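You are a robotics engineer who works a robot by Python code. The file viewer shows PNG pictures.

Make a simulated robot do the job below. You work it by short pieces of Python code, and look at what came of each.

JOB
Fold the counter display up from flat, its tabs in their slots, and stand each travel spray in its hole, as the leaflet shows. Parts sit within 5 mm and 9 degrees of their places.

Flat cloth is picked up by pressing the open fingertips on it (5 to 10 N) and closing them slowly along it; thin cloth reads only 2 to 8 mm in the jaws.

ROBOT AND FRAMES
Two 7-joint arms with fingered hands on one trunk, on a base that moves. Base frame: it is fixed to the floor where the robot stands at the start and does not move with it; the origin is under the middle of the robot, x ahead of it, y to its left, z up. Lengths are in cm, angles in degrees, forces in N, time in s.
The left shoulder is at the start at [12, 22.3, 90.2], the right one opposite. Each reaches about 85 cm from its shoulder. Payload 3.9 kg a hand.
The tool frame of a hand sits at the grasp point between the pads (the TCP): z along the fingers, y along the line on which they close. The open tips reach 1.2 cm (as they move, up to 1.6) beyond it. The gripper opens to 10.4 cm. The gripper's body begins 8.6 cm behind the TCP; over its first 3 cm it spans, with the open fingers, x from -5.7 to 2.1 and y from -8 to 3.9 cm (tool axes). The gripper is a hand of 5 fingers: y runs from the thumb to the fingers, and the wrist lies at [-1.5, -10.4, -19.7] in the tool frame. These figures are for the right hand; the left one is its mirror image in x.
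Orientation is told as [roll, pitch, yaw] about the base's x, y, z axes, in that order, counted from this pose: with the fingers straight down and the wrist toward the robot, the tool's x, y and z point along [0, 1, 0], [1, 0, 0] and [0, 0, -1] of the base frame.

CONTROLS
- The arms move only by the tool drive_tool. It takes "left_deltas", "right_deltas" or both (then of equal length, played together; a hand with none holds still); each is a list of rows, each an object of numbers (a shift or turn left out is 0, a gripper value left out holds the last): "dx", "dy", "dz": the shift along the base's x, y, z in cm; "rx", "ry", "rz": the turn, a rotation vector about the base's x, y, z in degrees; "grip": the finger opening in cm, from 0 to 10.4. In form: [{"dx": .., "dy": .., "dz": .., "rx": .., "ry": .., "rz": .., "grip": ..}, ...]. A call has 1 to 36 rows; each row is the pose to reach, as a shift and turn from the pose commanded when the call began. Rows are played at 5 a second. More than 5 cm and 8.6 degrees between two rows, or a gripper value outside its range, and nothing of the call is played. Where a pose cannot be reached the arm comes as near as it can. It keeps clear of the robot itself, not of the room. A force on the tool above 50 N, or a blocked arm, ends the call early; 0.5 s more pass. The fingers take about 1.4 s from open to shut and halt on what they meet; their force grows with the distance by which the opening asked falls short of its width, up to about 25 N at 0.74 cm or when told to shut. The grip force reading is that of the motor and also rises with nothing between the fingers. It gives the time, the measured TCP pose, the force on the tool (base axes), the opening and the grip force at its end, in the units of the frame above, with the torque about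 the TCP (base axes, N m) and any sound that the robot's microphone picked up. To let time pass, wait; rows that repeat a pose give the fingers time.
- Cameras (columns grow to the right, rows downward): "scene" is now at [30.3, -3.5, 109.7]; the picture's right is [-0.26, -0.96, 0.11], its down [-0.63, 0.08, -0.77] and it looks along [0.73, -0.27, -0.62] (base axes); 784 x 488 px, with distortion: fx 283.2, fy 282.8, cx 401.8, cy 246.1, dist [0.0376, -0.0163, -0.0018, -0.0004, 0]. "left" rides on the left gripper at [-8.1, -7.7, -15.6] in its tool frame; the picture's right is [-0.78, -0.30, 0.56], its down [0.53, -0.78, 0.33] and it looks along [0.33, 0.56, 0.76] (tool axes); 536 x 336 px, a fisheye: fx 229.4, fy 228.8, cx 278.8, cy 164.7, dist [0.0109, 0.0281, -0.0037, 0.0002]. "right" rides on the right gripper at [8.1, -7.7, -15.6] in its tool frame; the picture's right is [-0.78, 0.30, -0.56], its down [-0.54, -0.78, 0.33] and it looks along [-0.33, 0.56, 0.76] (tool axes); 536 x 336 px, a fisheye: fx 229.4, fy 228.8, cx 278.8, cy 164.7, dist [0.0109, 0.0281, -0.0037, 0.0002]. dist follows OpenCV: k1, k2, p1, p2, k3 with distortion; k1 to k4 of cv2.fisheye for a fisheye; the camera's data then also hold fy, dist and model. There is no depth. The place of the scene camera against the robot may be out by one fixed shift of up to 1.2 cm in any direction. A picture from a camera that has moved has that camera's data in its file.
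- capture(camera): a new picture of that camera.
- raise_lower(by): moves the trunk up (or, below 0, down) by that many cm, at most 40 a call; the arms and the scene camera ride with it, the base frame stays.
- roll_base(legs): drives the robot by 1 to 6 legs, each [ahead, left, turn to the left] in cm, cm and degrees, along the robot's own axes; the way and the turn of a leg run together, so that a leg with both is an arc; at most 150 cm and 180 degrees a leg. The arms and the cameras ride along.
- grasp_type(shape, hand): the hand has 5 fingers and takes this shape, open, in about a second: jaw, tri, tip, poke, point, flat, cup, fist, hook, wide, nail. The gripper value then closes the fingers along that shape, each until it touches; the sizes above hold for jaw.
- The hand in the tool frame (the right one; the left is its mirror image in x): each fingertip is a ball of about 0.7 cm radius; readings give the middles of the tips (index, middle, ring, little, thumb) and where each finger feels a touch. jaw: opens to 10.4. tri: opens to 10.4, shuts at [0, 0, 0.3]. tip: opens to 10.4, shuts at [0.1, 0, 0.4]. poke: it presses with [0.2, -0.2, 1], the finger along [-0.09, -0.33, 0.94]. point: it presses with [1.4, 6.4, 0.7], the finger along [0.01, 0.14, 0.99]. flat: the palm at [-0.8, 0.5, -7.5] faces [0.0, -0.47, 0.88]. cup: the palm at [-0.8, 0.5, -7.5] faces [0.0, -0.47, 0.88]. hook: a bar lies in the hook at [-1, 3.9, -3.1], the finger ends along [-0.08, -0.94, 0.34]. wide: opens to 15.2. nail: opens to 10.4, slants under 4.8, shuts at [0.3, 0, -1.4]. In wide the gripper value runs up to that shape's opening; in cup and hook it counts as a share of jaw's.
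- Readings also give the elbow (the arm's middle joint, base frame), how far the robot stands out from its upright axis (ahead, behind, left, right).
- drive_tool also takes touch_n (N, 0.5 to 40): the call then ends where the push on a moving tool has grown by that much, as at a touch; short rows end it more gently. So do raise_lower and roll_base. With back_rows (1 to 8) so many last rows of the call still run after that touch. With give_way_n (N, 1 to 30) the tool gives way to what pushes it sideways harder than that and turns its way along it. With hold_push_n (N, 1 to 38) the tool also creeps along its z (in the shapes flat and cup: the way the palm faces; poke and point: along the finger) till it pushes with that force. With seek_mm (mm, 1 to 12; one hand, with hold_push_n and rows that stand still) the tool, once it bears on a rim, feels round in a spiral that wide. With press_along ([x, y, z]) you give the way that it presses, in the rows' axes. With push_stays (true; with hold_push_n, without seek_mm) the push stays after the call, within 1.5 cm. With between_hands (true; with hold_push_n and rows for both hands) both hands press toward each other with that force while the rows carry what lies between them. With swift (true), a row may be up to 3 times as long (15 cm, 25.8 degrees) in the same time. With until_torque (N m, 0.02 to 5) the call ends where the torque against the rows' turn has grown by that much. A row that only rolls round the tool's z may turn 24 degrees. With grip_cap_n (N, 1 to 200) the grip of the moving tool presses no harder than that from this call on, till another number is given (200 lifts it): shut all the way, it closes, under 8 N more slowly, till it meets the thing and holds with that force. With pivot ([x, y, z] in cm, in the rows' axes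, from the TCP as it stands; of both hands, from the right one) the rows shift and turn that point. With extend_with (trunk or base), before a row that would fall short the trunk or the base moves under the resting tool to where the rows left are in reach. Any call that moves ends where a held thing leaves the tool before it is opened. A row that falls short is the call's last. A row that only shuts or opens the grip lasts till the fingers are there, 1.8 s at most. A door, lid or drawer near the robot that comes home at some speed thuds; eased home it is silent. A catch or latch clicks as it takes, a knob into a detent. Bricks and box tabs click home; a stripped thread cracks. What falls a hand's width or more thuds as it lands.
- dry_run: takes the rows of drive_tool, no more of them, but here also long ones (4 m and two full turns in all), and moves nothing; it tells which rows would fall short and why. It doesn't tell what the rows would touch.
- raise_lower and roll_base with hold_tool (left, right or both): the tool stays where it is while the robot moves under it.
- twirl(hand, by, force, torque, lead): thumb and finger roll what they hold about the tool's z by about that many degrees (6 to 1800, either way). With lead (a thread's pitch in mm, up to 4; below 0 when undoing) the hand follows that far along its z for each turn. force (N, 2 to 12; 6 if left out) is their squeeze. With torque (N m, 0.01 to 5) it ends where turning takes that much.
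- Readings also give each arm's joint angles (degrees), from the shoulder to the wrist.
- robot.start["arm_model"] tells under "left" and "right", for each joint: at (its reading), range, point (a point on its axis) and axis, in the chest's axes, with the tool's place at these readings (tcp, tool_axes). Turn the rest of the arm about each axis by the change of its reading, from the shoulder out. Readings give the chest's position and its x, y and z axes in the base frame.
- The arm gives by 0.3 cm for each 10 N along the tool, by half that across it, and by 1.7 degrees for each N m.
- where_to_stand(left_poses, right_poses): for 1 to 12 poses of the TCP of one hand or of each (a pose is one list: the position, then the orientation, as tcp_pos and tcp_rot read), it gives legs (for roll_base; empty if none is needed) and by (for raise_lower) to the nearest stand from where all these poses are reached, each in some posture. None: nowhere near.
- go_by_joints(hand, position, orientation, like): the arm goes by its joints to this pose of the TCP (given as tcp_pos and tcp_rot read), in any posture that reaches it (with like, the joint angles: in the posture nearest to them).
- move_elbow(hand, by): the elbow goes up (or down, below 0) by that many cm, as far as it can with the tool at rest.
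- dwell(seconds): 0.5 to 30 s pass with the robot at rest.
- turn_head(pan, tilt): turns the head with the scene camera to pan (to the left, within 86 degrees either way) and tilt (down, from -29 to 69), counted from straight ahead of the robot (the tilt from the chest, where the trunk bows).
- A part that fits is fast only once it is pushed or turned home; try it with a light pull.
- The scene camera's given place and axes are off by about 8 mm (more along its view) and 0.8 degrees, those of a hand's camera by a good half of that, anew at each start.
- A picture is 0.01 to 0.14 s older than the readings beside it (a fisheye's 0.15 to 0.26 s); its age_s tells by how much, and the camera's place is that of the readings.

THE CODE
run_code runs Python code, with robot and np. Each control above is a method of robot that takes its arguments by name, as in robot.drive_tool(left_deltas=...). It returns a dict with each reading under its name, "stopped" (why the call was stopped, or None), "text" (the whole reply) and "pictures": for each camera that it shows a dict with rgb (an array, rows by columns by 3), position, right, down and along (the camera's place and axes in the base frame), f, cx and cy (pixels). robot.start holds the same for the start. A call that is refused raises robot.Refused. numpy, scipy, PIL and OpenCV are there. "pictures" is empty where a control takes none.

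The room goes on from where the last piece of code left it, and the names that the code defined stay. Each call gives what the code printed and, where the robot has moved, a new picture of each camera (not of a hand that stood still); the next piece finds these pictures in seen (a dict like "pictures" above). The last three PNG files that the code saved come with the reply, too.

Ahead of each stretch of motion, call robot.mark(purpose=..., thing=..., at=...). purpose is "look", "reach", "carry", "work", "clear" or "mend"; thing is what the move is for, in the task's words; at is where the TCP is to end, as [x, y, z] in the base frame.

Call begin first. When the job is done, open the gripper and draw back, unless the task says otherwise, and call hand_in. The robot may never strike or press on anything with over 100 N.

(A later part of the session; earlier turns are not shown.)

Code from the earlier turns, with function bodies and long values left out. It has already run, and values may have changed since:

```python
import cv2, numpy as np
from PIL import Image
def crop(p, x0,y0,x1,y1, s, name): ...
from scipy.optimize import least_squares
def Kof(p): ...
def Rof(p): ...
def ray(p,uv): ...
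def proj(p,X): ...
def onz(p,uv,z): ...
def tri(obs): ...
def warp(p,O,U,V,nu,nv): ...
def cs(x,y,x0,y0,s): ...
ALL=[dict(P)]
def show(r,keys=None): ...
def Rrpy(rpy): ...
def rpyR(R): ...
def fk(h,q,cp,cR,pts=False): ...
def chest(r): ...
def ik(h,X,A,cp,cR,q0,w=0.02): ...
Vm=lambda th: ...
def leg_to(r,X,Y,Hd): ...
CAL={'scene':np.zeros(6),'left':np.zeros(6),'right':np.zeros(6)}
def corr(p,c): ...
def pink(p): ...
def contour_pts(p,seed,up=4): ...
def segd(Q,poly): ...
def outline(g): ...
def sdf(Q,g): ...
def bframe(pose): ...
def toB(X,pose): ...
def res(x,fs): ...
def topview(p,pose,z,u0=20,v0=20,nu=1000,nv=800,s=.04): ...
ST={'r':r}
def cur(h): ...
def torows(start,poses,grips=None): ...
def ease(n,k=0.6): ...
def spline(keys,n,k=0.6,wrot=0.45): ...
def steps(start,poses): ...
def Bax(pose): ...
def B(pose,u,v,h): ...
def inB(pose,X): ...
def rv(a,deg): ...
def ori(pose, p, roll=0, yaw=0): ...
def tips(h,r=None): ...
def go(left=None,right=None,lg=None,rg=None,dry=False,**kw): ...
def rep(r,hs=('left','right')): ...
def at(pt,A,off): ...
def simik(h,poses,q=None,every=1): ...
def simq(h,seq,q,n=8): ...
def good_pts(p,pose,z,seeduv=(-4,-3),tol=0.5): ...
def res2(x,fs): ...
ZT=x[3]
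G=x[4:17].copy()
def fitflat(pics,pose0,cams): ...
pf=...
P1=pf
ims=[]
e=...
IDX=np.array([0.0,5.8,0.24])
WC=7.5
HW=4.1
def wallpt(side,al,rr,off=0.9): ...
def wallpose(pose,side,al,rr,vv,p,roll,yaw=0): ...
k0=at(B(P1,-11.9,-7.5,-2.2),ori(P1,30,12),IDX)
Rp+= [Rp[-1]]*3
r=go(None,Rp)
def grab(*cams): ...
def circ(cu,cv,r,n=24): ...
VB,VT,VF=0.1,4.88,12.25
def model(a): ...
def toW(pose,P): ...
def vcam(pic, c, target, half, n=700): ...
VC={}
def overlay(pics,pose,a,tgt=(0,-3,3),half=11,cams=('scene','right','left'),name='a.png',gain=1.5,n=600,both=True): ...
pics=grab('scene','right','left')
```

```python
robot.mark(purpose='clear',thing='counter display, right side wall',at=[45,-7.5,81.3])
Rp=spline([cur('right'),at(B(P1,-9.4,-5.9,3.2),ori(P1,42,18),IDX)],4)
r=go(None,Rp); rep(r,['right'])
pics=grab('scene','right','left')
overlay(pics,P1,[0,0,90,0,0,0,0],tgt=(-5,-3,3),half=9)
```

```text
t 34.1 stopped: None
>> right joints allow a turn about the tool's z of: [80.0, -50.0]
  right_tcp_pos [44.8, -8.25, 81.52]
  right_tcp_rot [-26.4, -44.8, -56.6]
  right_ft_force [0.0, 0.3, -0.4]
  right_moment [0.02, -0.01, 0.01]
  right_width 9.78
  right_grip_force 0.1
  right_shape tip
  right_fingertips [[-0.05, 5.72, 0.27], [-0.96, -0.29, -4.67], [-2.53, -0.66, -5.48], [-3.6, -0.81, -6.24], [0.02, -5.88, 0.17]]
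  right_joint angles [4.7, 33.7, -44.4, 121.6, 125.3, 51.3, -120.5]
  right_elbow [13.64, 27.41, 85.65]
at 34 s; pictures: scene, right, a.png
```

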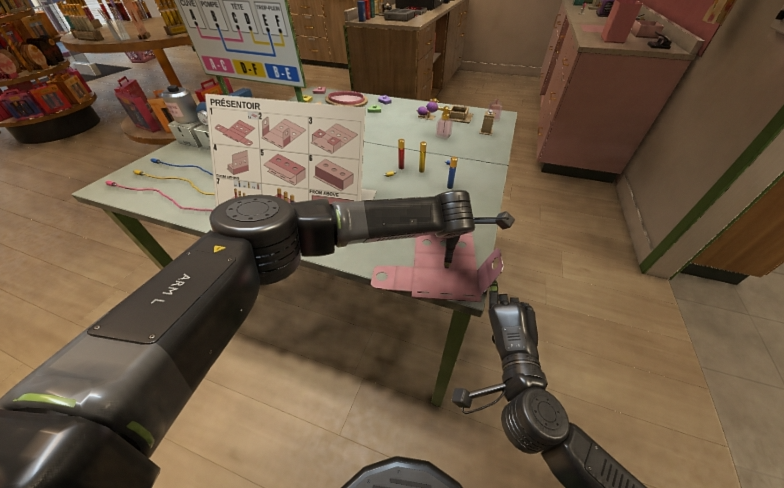

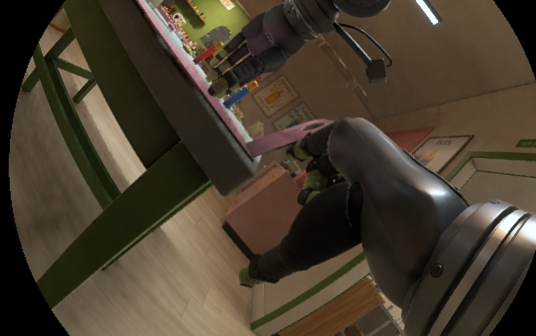

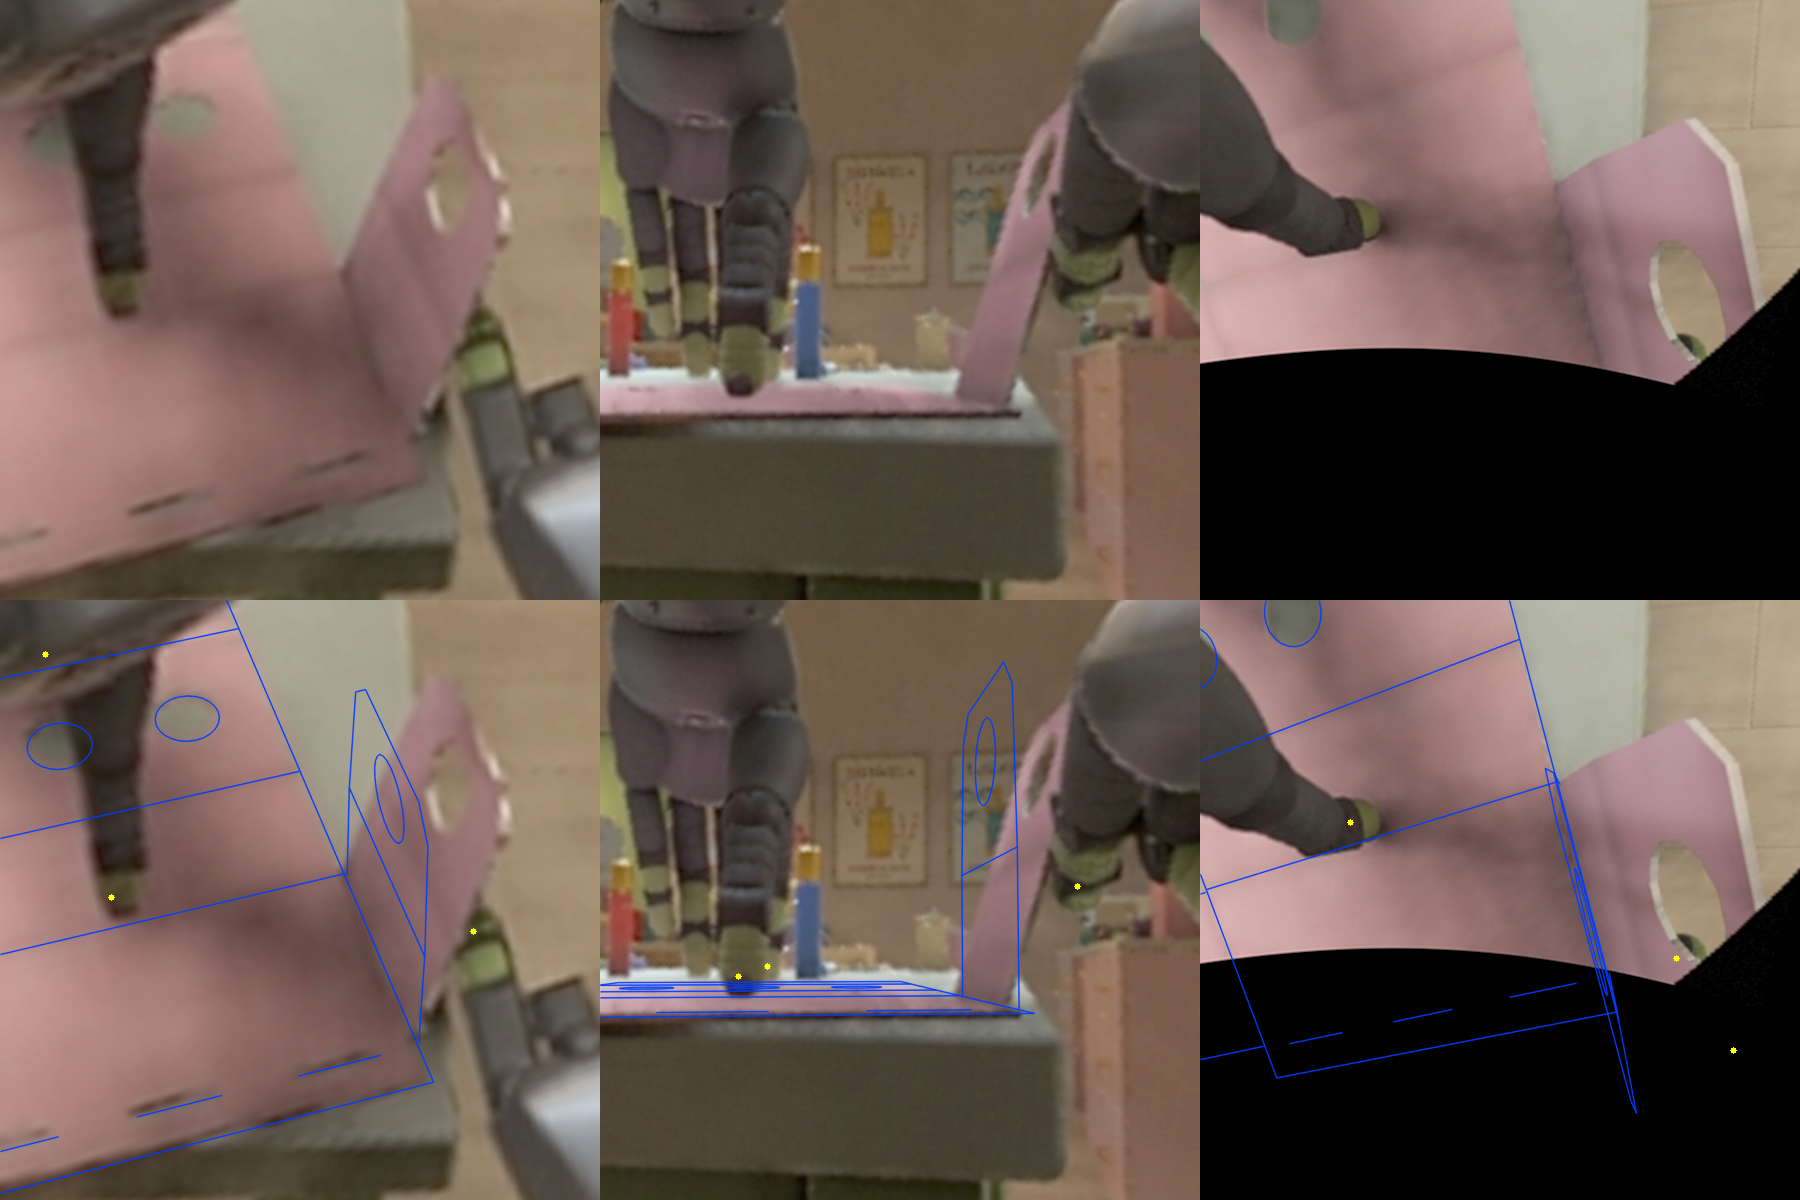

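```python
def wallpose(pose,side,al,rr,vv,p,roll,yaw=0,off=0.8):
    u_,h_=wallpt(side,al,rr,off); return at(B(pose,u_,vv,h_),ori(pose,p,roll,yaw),IDX)
Rp=[wallpose(P1,-1,al,2.9,-5.7,42-2*t,18+12*t) for al,t in zip(np.linspace(78,120,7),np.linspace(1/7,1,7))]
robot.mark(purpose='work',thing='counter display: fold the right side wall up',at=[float(a) for a in Rp[-1][0]])
r=go(None,Rp); rep(r,['right']); print(inB(P1,tips('right')))
def touches(h,pose):
    r=ST['r']; X,A=cur(h)
    return [None if t is None else inB(pose,X+A@np.array(t)) for t in r.get(h+'_touch',[])]
print(touches('right',P1))
pics=grab('scene','right','left')
overlay(pics,P1,[0,0,120,0,0,0,0],tgt=(-5,-3,3),half=9)
```

```text
t 36.2 stopped: None
>> right joints allow a turn about the tool's z of: [90.0, -40.0]
  right_tcp_pos [46.61, -8.15, 81.33]
  right_tcp_rot [-41.5, -42.0, -45.2]
  right_ft_force [-0.5, -0.3, 0.0]
  right_moment [-0.02, -0.02, 0.02]
  right_width 9.93
  right_grip_force 0.0
  right_shape tip
  right_fingertips [[0.05, 5.99, 0.15], [-0.96, -0.29, -4.67], [-2.53, -0.66, -5.48], [-3.6, -0.81, -6.24], [0.02, -5.88, 0.17]]
  right_touch [[0.89, 5.48, -1.3], None, None, None, None]
  right_joint angles [7.2, 30.9, -49.0, 118.7, 120.0, 53.2, -129.0]
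  right_elbow [15.19, 26.49, 84.88]
[[ -6.67  -5.59   3.04]
 [ -8.37 -13.32   2.02]
 [ -9.62 -14.19   2.99]
 [-10.37 -14.87   3.84]
 [-11.16 -13.19  -4.9 ]]
[array([-5.67, -7.03,  3.09]), None, None, None, None]
at 36 s; pictures: scene, right, a.png
```

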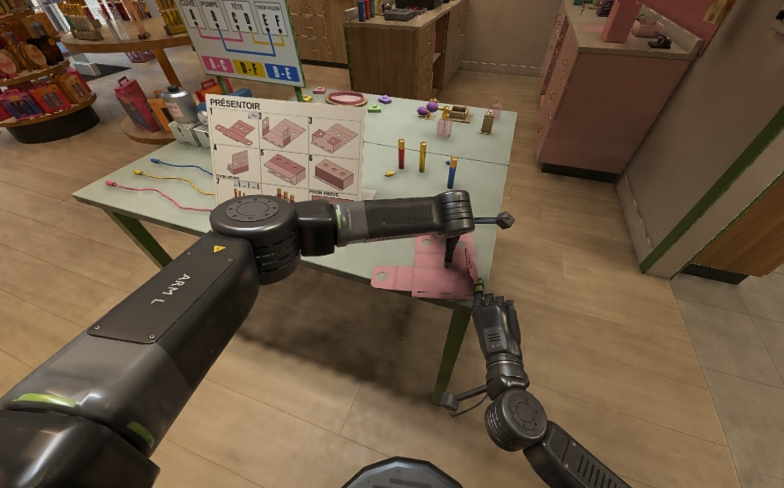

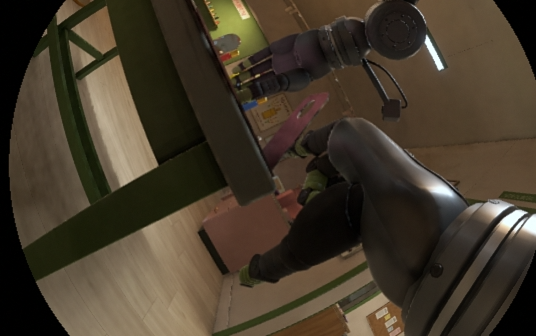

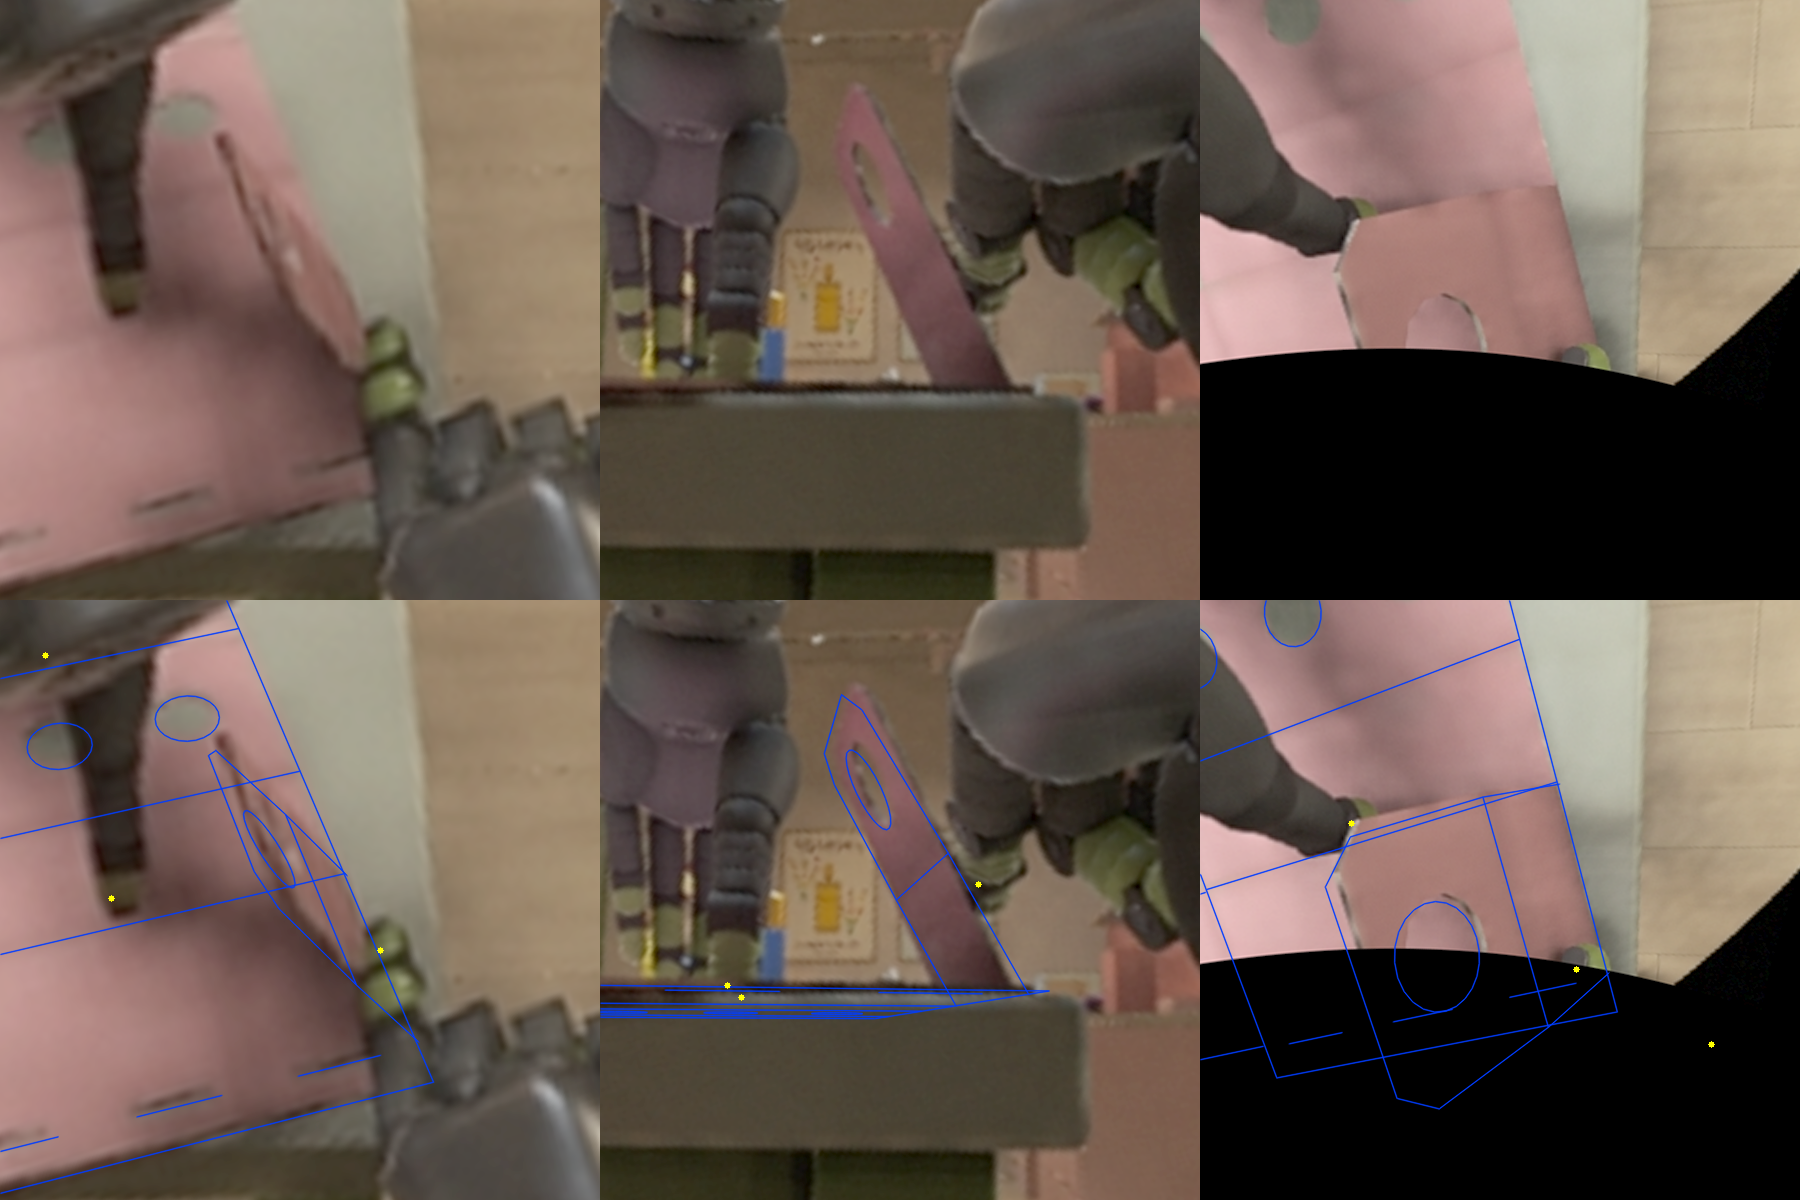

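```python
X,A=cur('right'); o,U,V,Z=Bax(P1); nrm=U*0.87-Z*0.5
r=go(None,[(X+nrm*.25,A),(X+nrm*.5,A)]); print(touches('right',P1))
pk=grab('scene','right','left')
overlay(pk,P1+[0,0,1.5],[0,0,120,0,0,0,0],tgt=(-5,-3,3),half=9,name='b.png',both=False)
robot.mark(purpose='clear',thing='counter display, right side wall',at=[45.5,-5,82.5])
Rp=spline([cur('right'),at(B(P1,-9.0,-6.2,3.4),ori(P1,40,22),IDX),at(B(P1,-9.3,-9.3,4.2),ori(P1,40,12),IDX)],7)
r=go(None,Rp); rep(r,['right'])
pics=grab('scene','right','left')
overlay(pics,P1+[0,0,1.5],[0,0,90,0,0,0,0],tgt=(-5,-3,3),half=9)
```

```text
[array([-5.39, -6.98,  2.61]), None, None, None, None]
t 41.5 stopped: None
>> right joints allow a turn about the tool's z of: [70.0, -60.0]
  right_tcp_pos [44.24, -5.07, 82.2]
  right_tcp_rot [-18.9, -48.1, -60.9]
  right_ft_force [0.3, 0.1, 0.0]
  right_moment [-0.01, -0.01, 0.01]
  right_width 9.74
  right_grip_force 0.1
  right_shape tip
  right_fingertips [[0.07, 5.91, 0.23], [-0.96, -0.29, -4.67], [-2.53, -0.66, -5.48], [-3.6, -0.81, -6.24], [0.01, -5.92, 0.2]]
  right_joint angles [-1.1, 36.3, -43.8, 126.3, 120.1, 50.7, -112.3]
  right_elbow [11.68, 29.93, 86.29]
at 42 s; pictures: scene, right, b.png, a.png
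```

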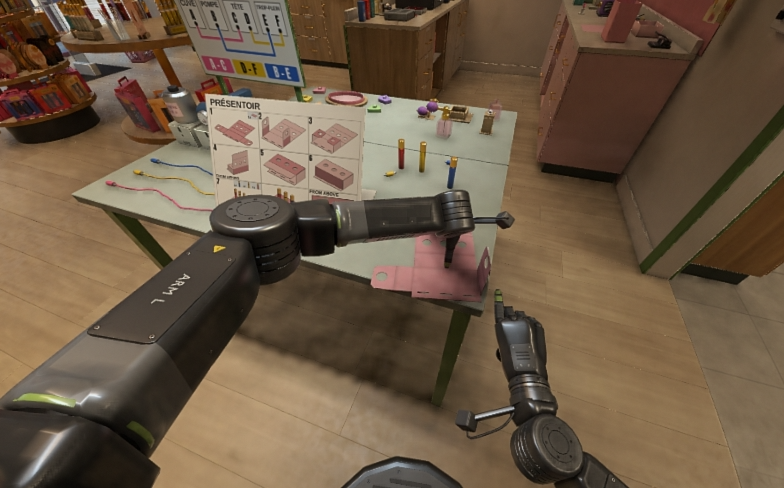

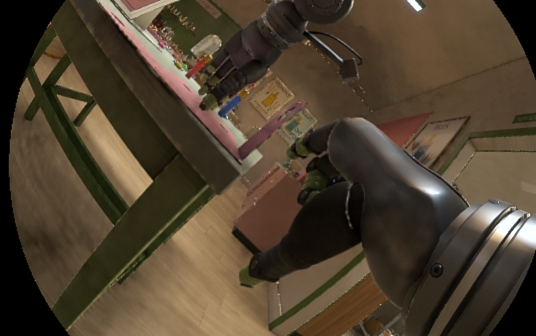

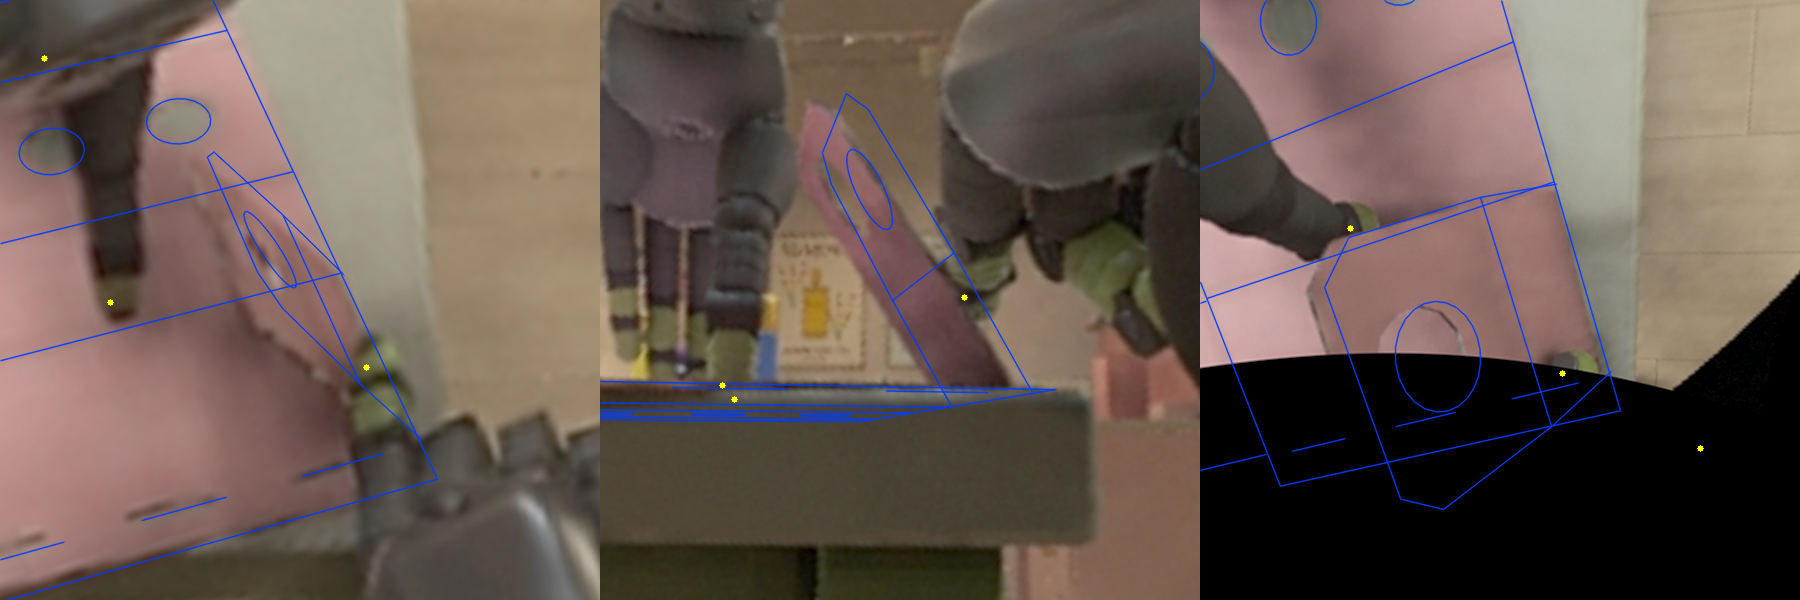

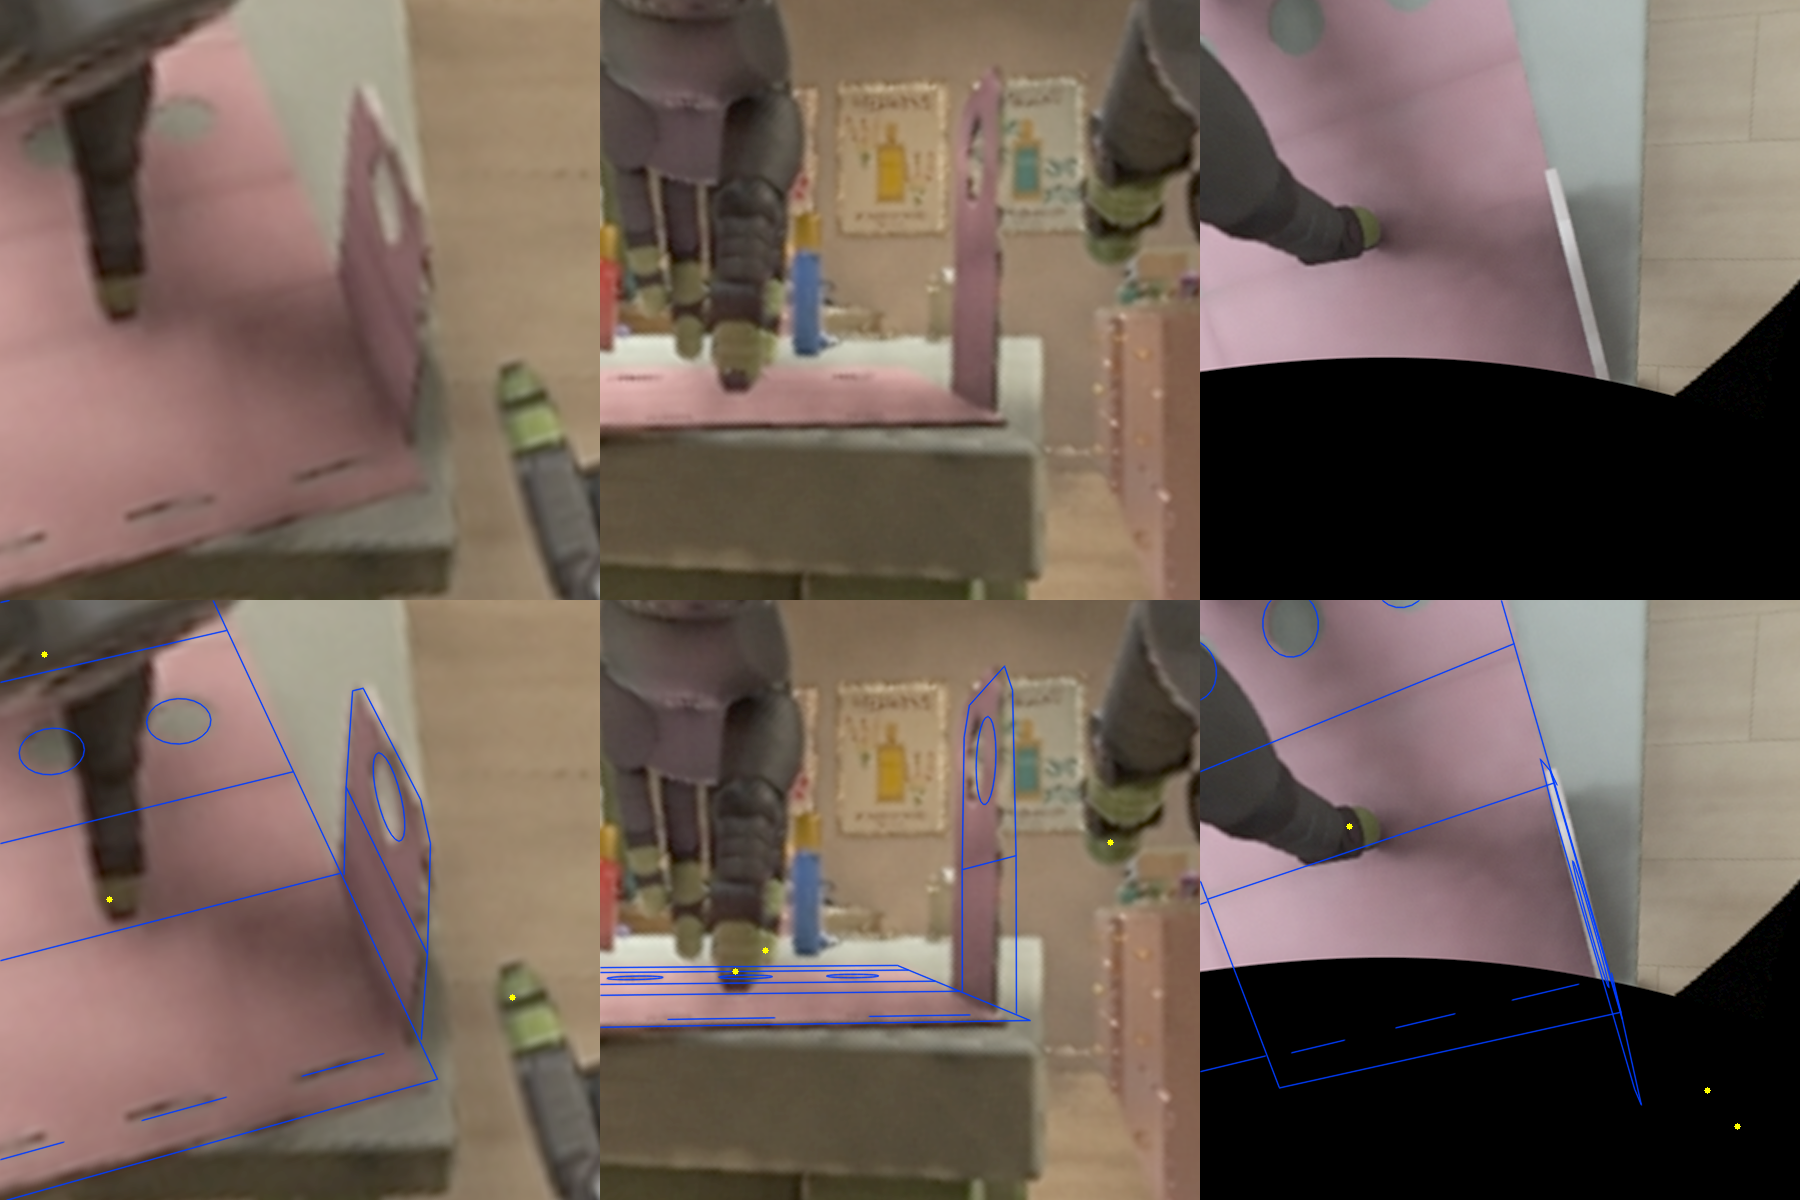

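```python
PANELS=['base','wallL','flapL','wallR','flapR','back','top','front']
def edge_samples(a,step=0.5,skip=()):
    m=model(a); out=[]
    for k,Pl in m.items():
        if k.startswith('slot') or k in skip: continue
        for i in range(len(Pl)-1):
            if k=='base' and i==3: continue
            if k in('wallL','wallR','back','top') and i==1: continue
            if k=='front' and i==1: continue
            p,q=Pl[i],Pl[i+1]
            if k=='base' and i in(0,2):
                p,q=(p+(q-p)*.84,q) if i==0 else (p,p+(q-p)*.16)
            n=NS.setdefault((k,i),max(1,int(np.linalg.norm(q-p)/step)))
            for t in (np.arange(n)+.5)/n: out.append(np.r_[p+(q-p)*t,(q-p)/np.linalg.norm(q-p),PANELS.index(k) if k in PANELS else (6 if k[0]=='t' else (2 if k[-1]=='L' else 4))])
    return np.array(out)
NS={}
def visible(Sm,a,C):
    m=model(a); ok=np.ones(len(Sm),bool)
    for j,k in enumerate(PANELS):
        Pl=m[k]; o=Pl[0]; e1=Pl[1]-o; e1/=np.linalg.norm(e1); n=np.cross(e1,Pl[2]-o); n/=np.linalg.norm(n); e2=np.cross(n,e1)
        d=C-Sm[:,:3]; t=((o-Sm[:,:3])@n)/(d@n+1e-9); X=Sm[:,:3]+t[:,None]*d-o
        poly=[((p-o)@e1,(p-o)@e2) for p in Pl]
        hit=(t*np.linalg.norm(d,axis=1)>0.3)&(t<1)&(segd(np.c_[X@e1,X@e2],poly)<0.15)&(Sm[:,6]!=j)
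        ok&=~hit
    return ok
def fitfold(pics,pose,a,free,cams=('scene','right','left'),rng=(4,2.5,1.5,1.2),fitpose=True,skip=(),verbose=True):
    pose=np.array(pose,float); a=np.array(a,float); pose0=pose.copy(); a0=a.copy()
    for R in rng:
        Sm=edge_samples(a,skip=skip); D=[]
        for c in cams:
            p=corr(pics[c],CAL[c]); im=np.asarray(p['rgb']).astype(np.float32)
            ok=visible(Sm,a,inB(pose,p['position']))
            X=toW(pose,Sm[:,:3]); uv=proj(p,X); tg=proj(p,toW(pose,Sm[:,:3]+.05*Sm[:,3:6]))-uv
            ln=np.linalg.norm(tg,axis=1); tg/=ln[:,None]+1e-9; nr=np.c_[-tg[:,1],tg[:,0]]
            ok&=(uv[:,0]>6)&(uv[:,0]<im.shape[1]-6)&(uv[:,1]>6)&(uv[:,1]<im.shape[0]-6)&((X-p['position'])@p['along']>2)
            Rr=R*(0.6 if c=='scene' else 1)+.3
            ts=np.arange(-Rr-1.5,Rr+1.51,.25); Q=uv[:,None]+ts[None,:,None]*nr[:,None]
            k=pink(p).astype(np.float32)
            smp=lambda I:cv2.remap(I,Q[...,0].astype(np.float32),Q[...,1].astype(np.float32),cv2.INTER_LINEAR,borderMode=cv2.BORDER_REPLICATE)
            kp=smp(k); gr=np.abs(kp[:,10:-2]+kp[:,12:]-kp[:,2:-10]-kp[:,:-12])/2; tt=ts[6:-6]
            j=gr.argmax(1); gm=gr.max(1); w=np.clip(gr-.7*gm[:,None],0,None); tb=(w*tt).sum(1)/(w.sum(1)+1e-9)
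            ok&=(gm>0.13)&(smp(im.mean(2)).min(1)>45)&(j>0)&(j<len(tt)-1)
            D.append((p,ok,uv+tb[:,None]*nr,nr))
        def f(x):
            aa=a.copy(); aa[free]=x[3:]; ps=x[:3] if fitpose else pose
            X=toW(ps,edge_samples(aa,skip=skip)[:,:3])
            return np.concatenate([((proj(p,X[ok])-q[ok])*nr[ok]).sum(1) for p,ok,q,nr in D]+[(x[:3]-pose0)*[.3,.3,.1],(x[3:]-a0[free])*.02])
        s_=least_squares(f,np.r_[pose,a[free]],loss='cauchy',f_scale=max(.4,R/3),diff_step=1e-4)
        if fitpose: pose=s_.x[:3]
        a[free]=s_.x[3:]
    if verbose: print(cams,'pose',pose,'ang',a.round(1),'n',[int(d[1].sum()) for d in D],'med',np.median(np.abs(s_.fun)).round(2))
    return pose,a
for cams in(('scene',),('right',),('left',),('scene','right','left')): pf,af=fitfold(pics,P1+[0,0,-1],[0,0,89,0,0,0,0],[2],cams)
P1=pf; AN=af
overlay(pics,P1,AN,tgt=(3,-3,3),half=15)
rep(ST['r'],['left']); print(inB(P1,tips('left')))
```

```text
('scene',) pose [ 57.82 -15.27  13.36] ang [ 0.   0.  88.6  0.   0.   0.   0. ] n [212] med 0.18
('right',) pose [ 58.47 -18.34  16.45] ang [ 0.  0. 87.  0.  0.  0.  0.] n [181] med 0.48
('left',) pose [ 57.75 -15.09  13.3 ] ang [ 0.   0.  88.9  0.   0.   0.   0. ] n [134] med 0.24
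('scene', 'right', 'left') pose [ 57.79 -15.11  13.22] ang [ 0.   0.  88.9  0.   0.   0.   0. ] n [194, 127, 132] med 0.28
t 41.5 stopped: None
>> right joints allow a turn about the tool's z of: [70.0, -60.0]
  left_tcp_pos [59.35, -21.33, 83.21]
  left_tcp_rot [-0.1, -1.9, -75.2]
  left_ft_force [1.0, -0.4, 7.6]
  left_still pressing with 7
  left_moment [0.32, 0.08, -0.02]
  left_width 9.19
  left_grip_force 0.0
  left_shape jaw
  left_fingertips [[-0.65, 5.71, 0.26], [1.09, 5.96, 0.45], [2.79, 5.94, 0.03], [4.35, 5.67, -1.9], [-0.06, -5.55, 0.17]]
  left_touch [None, [0.97, 6.2, 1.22], None, None, [-0.04, -5.96, 0.84]]
  left_joint angles [83.9, 6.2, -94.9, 69.5, 44.1, -69.7, 79.0]
  left_elbow [80.96, 8.95, 107.79]
[[-0.39 12.15  0.95]
 [ 1.35 12.36  0.76]
 [ 3.05 12.28  1.18]
 [ 4.61 11.9   3.1 ]
 [-0.11  0.88  0.66]]
at 42 s; pictures: a.png
```

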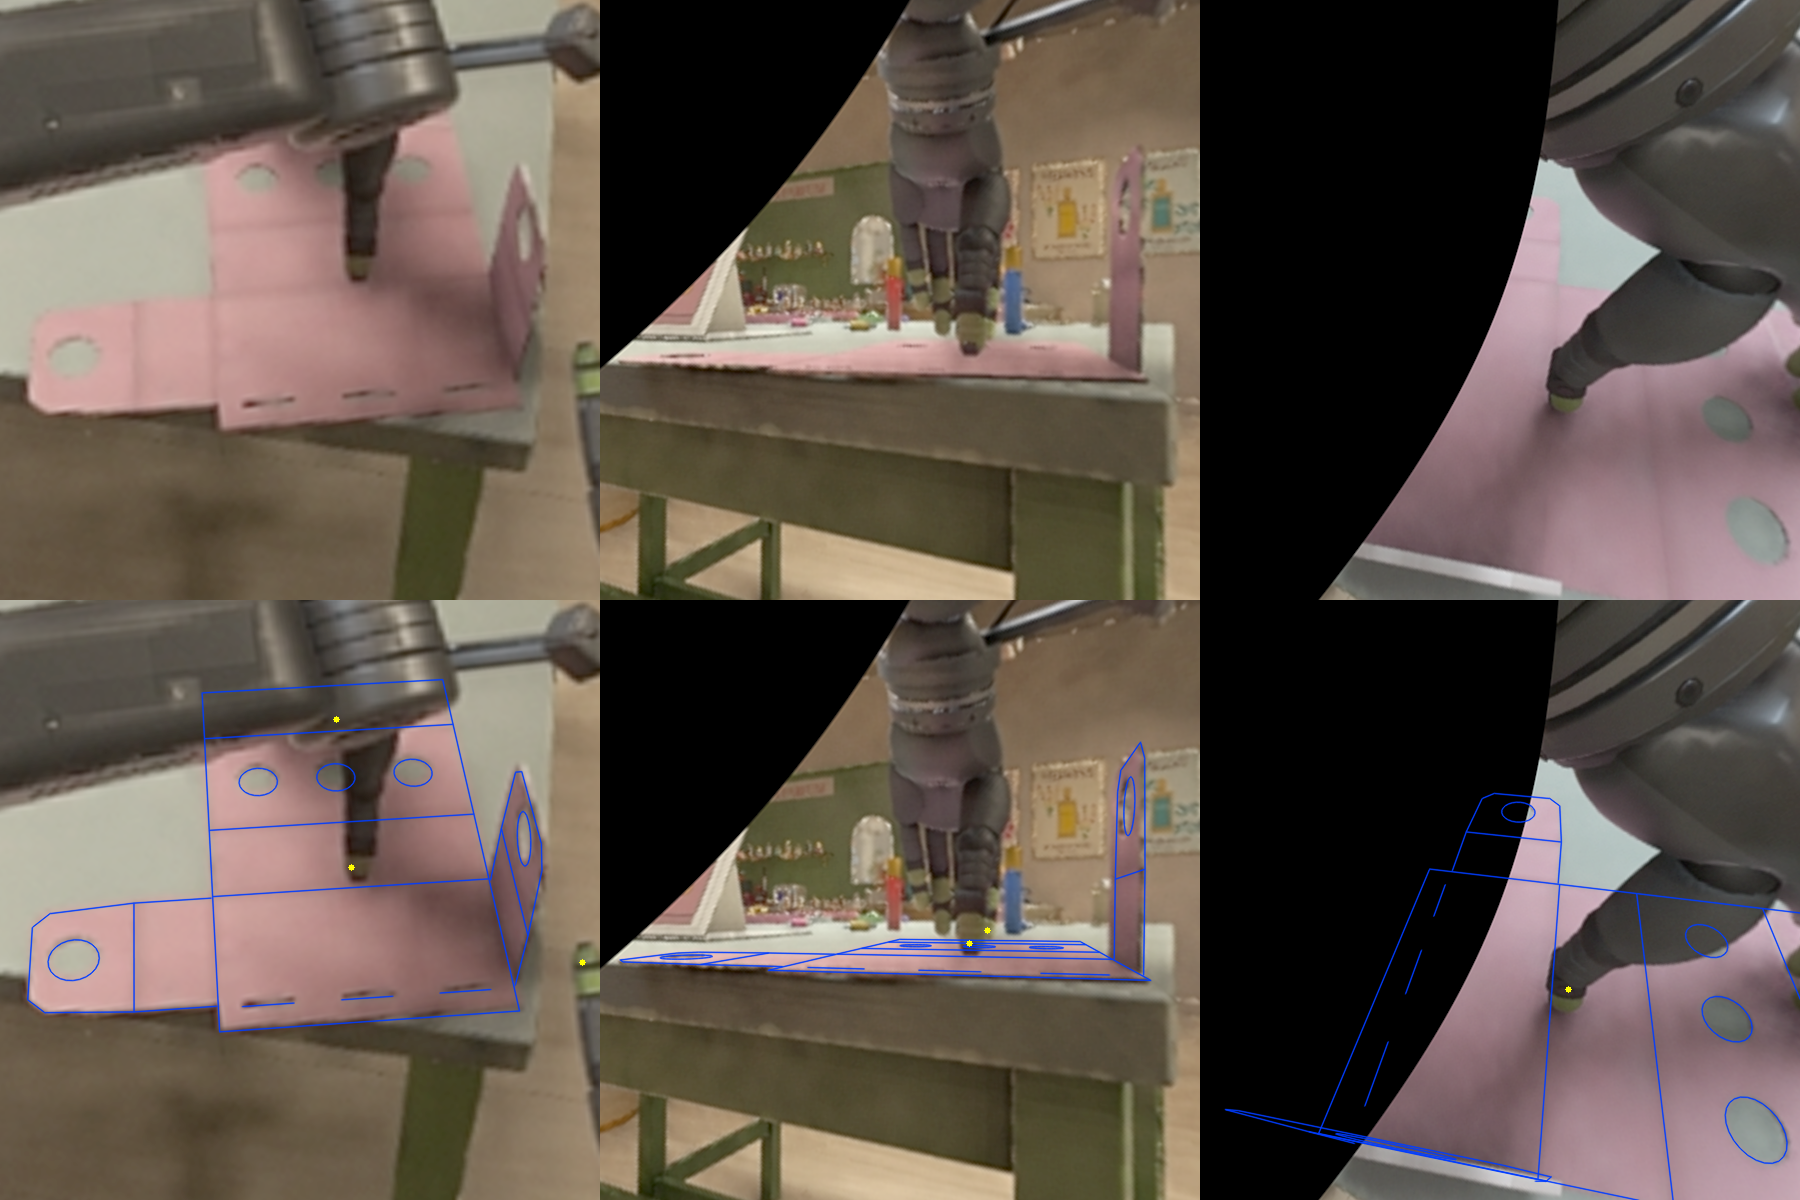

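```python
print(B(P1,15,-5.85,-1.7))
ks=[cur('right'),at(B(P1,0,-12.2,2.2),ori(P1,33,5),IDX),at(B(P1,11.5,-10.2,-1.6),ori(P1,22,0),IDX),at(B(P1,14.8,-7.6,-2.0),ori(P1,18,0),IDX),at(B(P1,15,-5.9,-1.6),ori(P1,18,0),IDX)]
Rp=spline(ks,15,k=0.9); print(steps(cur('right'),Rp))
d=go(None,Rp,dry=True)
robot.mark(purpose='reach',thing='counter display, left side wall',at=[float(a) for a in Rp[-1][0]])
r=go(None,Rp); rep(r,['right']); print(inB(P1,tips('right')))
pics=grab('scene','right','left')
overlay(pics,P1,AN,tgt=(12,-5,0),half=9,cams=('scene','right'))
```

```text
[71.05 -5.98 80.49]
(np.float64(3.0159602135004593), np.float64(2.718302888116675))
every row is in reach
right fingertips at the last pose, as now bent (base frame): [[71.3, -5.8, 80.7], [68.9, 0.5, 76.3], [67.2, 1.0, 76.2], [66.0, 1.4, 76.3], [70.5, -2.2, 69.5]]
t 47.2 stopped: None
>> right joints allow a turn about the tool's z of: [0.0, -110.0]
  right_tcp_pos [71.02, -3.77, 75.12]
  right_tcp_rot [-0.3, -71.9, -77.0]
  right_ft_force [0.0, 0.7, 0.2]
  right_moment [0.02, 0.0, 0.02]
  right_width 9.74
  right_grip_force 0.0
  right_shape tip
  right_fingertips [[0.07, 5.91, 0.23], [-0.96, -0.29, -4.67], [-2.53, -0.66, -5.48], [-3.6, -0.81, -6.24], [0.01, -5.92, 0.2]]
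  right_joint angles [21.2, -6.5, -73.7, 59.3, 78.9, 74.7, -63.4]
  right_elbow [37.27, 23.57, 82.88]
[[ 15.54  -5.96  -1.53]
 [ 14.56 -12.55  -5.9 ]
 [ 12.99 -13.45  -5.99]
 [ 11.93 -14.22  -5.9 ]
 [ 15.49  -9.66 -12.76]]
at 47 s; pictures: scene, right, a.png
```

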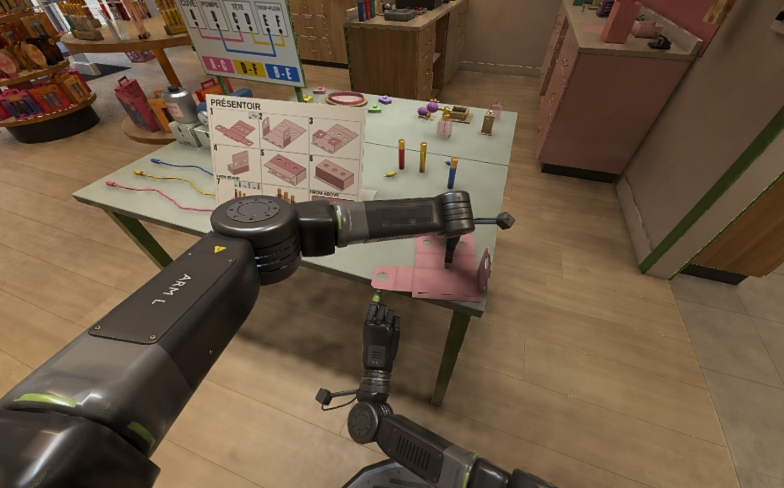

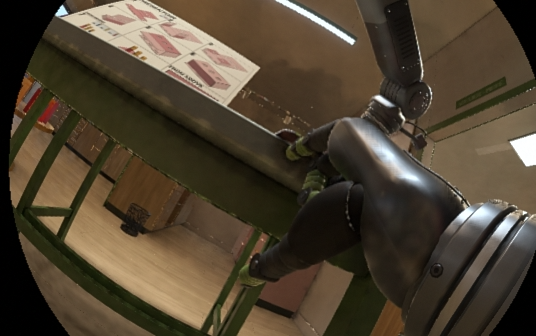

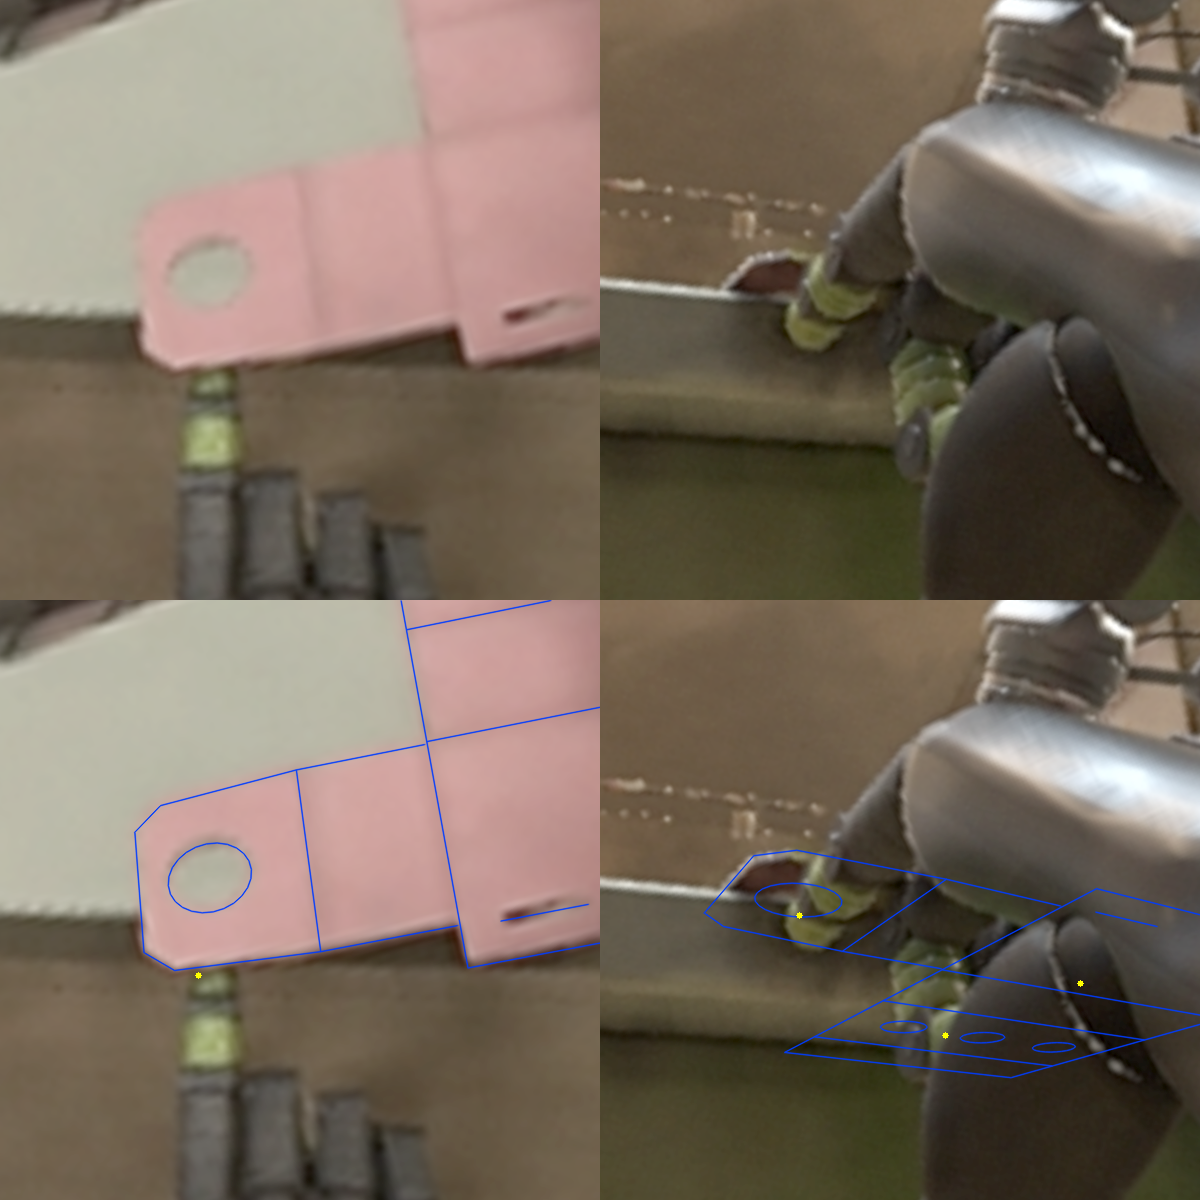

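```python
IDX=np.array([0.05,5.85,0.23])
Rp=[at(B(P1,15.2,-5.96,h_),ori(P1,18,0),IDX) for h_ in(-.8,0.1,0.9)]
for al in np.linspace(20,120,14):
    t=(al-20)/100
    Rp.append(wallpose(P1,1,al,np.interp(al,[20,45,75,100,120],[7.3,5.6,3.6,3.0,2.9]),np.interp(al,[20,30,120],[-5.6,-5.3,-5.6]),18+22*t,-30*t,off=0.75))
print(steps(cur('right'),Rp)); d=go(None,Rp,dry=True)
robot.mark(purpose='work',thing='counter display: fold the left side wall up',at=[float(a) for a in Rp[-1][0]])
r=go(None,Rp); rep(r,['right']); print(inB(P1,tips('right'))); print(touches('right',P1))
pics=grab('scene','right','left')
pf,af=fitfold(pics,P1,[118,0,89,0,0,0,0],[0,2],('scene','left'),rng=(6,4,2.5,1.5))
overlay(pics,pf,af,tgt=(3,-3,3),half=11)
```

```text
(np.float64(1.1251503324437981), np.float64(2.861636234496749))
every row is in reach
right fingertips at the last pose, as now bent (base frame): [[62.8, -8.2, 85.1], [61.0, -0.6, 83.3], [59.4, -0.1, 82.7], [58.1, 0.2, 82.4], [65.5, 0.2, 77.3]]
t 54.3 stopped: None
>> right joints allow a turn about the tool's z of: [50.0, -170.0]
  right_tcp_pos [63.96, -3.75, 81.41]
  right_tcp_rot [42.4, -41.7, -107.9]
  right_ft_force [1.8, -0.8, -0.3]
  right_moment [-0.02, 0.02, 0.11]
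  right_width 9.27
  right_grip_force 0.0
  right_shape tip
  right_fingertips [[0.02, 4.83, 0.46], [-0.96, -0.29, -4.67], [-2.53, -0.66, -5.48], [-3.6, -0.81, -6.24], [0.01, -5.92, 0.2]]
  right_touch [[-0.48, 4.79, 0.58], None, None, None, None]
  right_joint angles [17.6, 12.9, -66.4, 104.7, 114.2, 64.7, -69.6]
  right_elbow [25.7, 22.89, 82.24]
[[  6.91  -6.2    2.19]
 [  6.38 -13.42   1.12]
 [  4.9  -14.27   0.53]
 [  3.79 -14.95   0.31]
 [ 10.96 -13.27  -4.83]]
[array([ 6.53, -6.13,  1.84]), None, None, None, None]
('scene', 'left') pose [ 57.8  -15.11  12.91] ang [113.9   0.   88.3   0.    0.    0.    0. ] n [164, 118] med 0.3
at 54 s; pictures: scene, right, a.png
```

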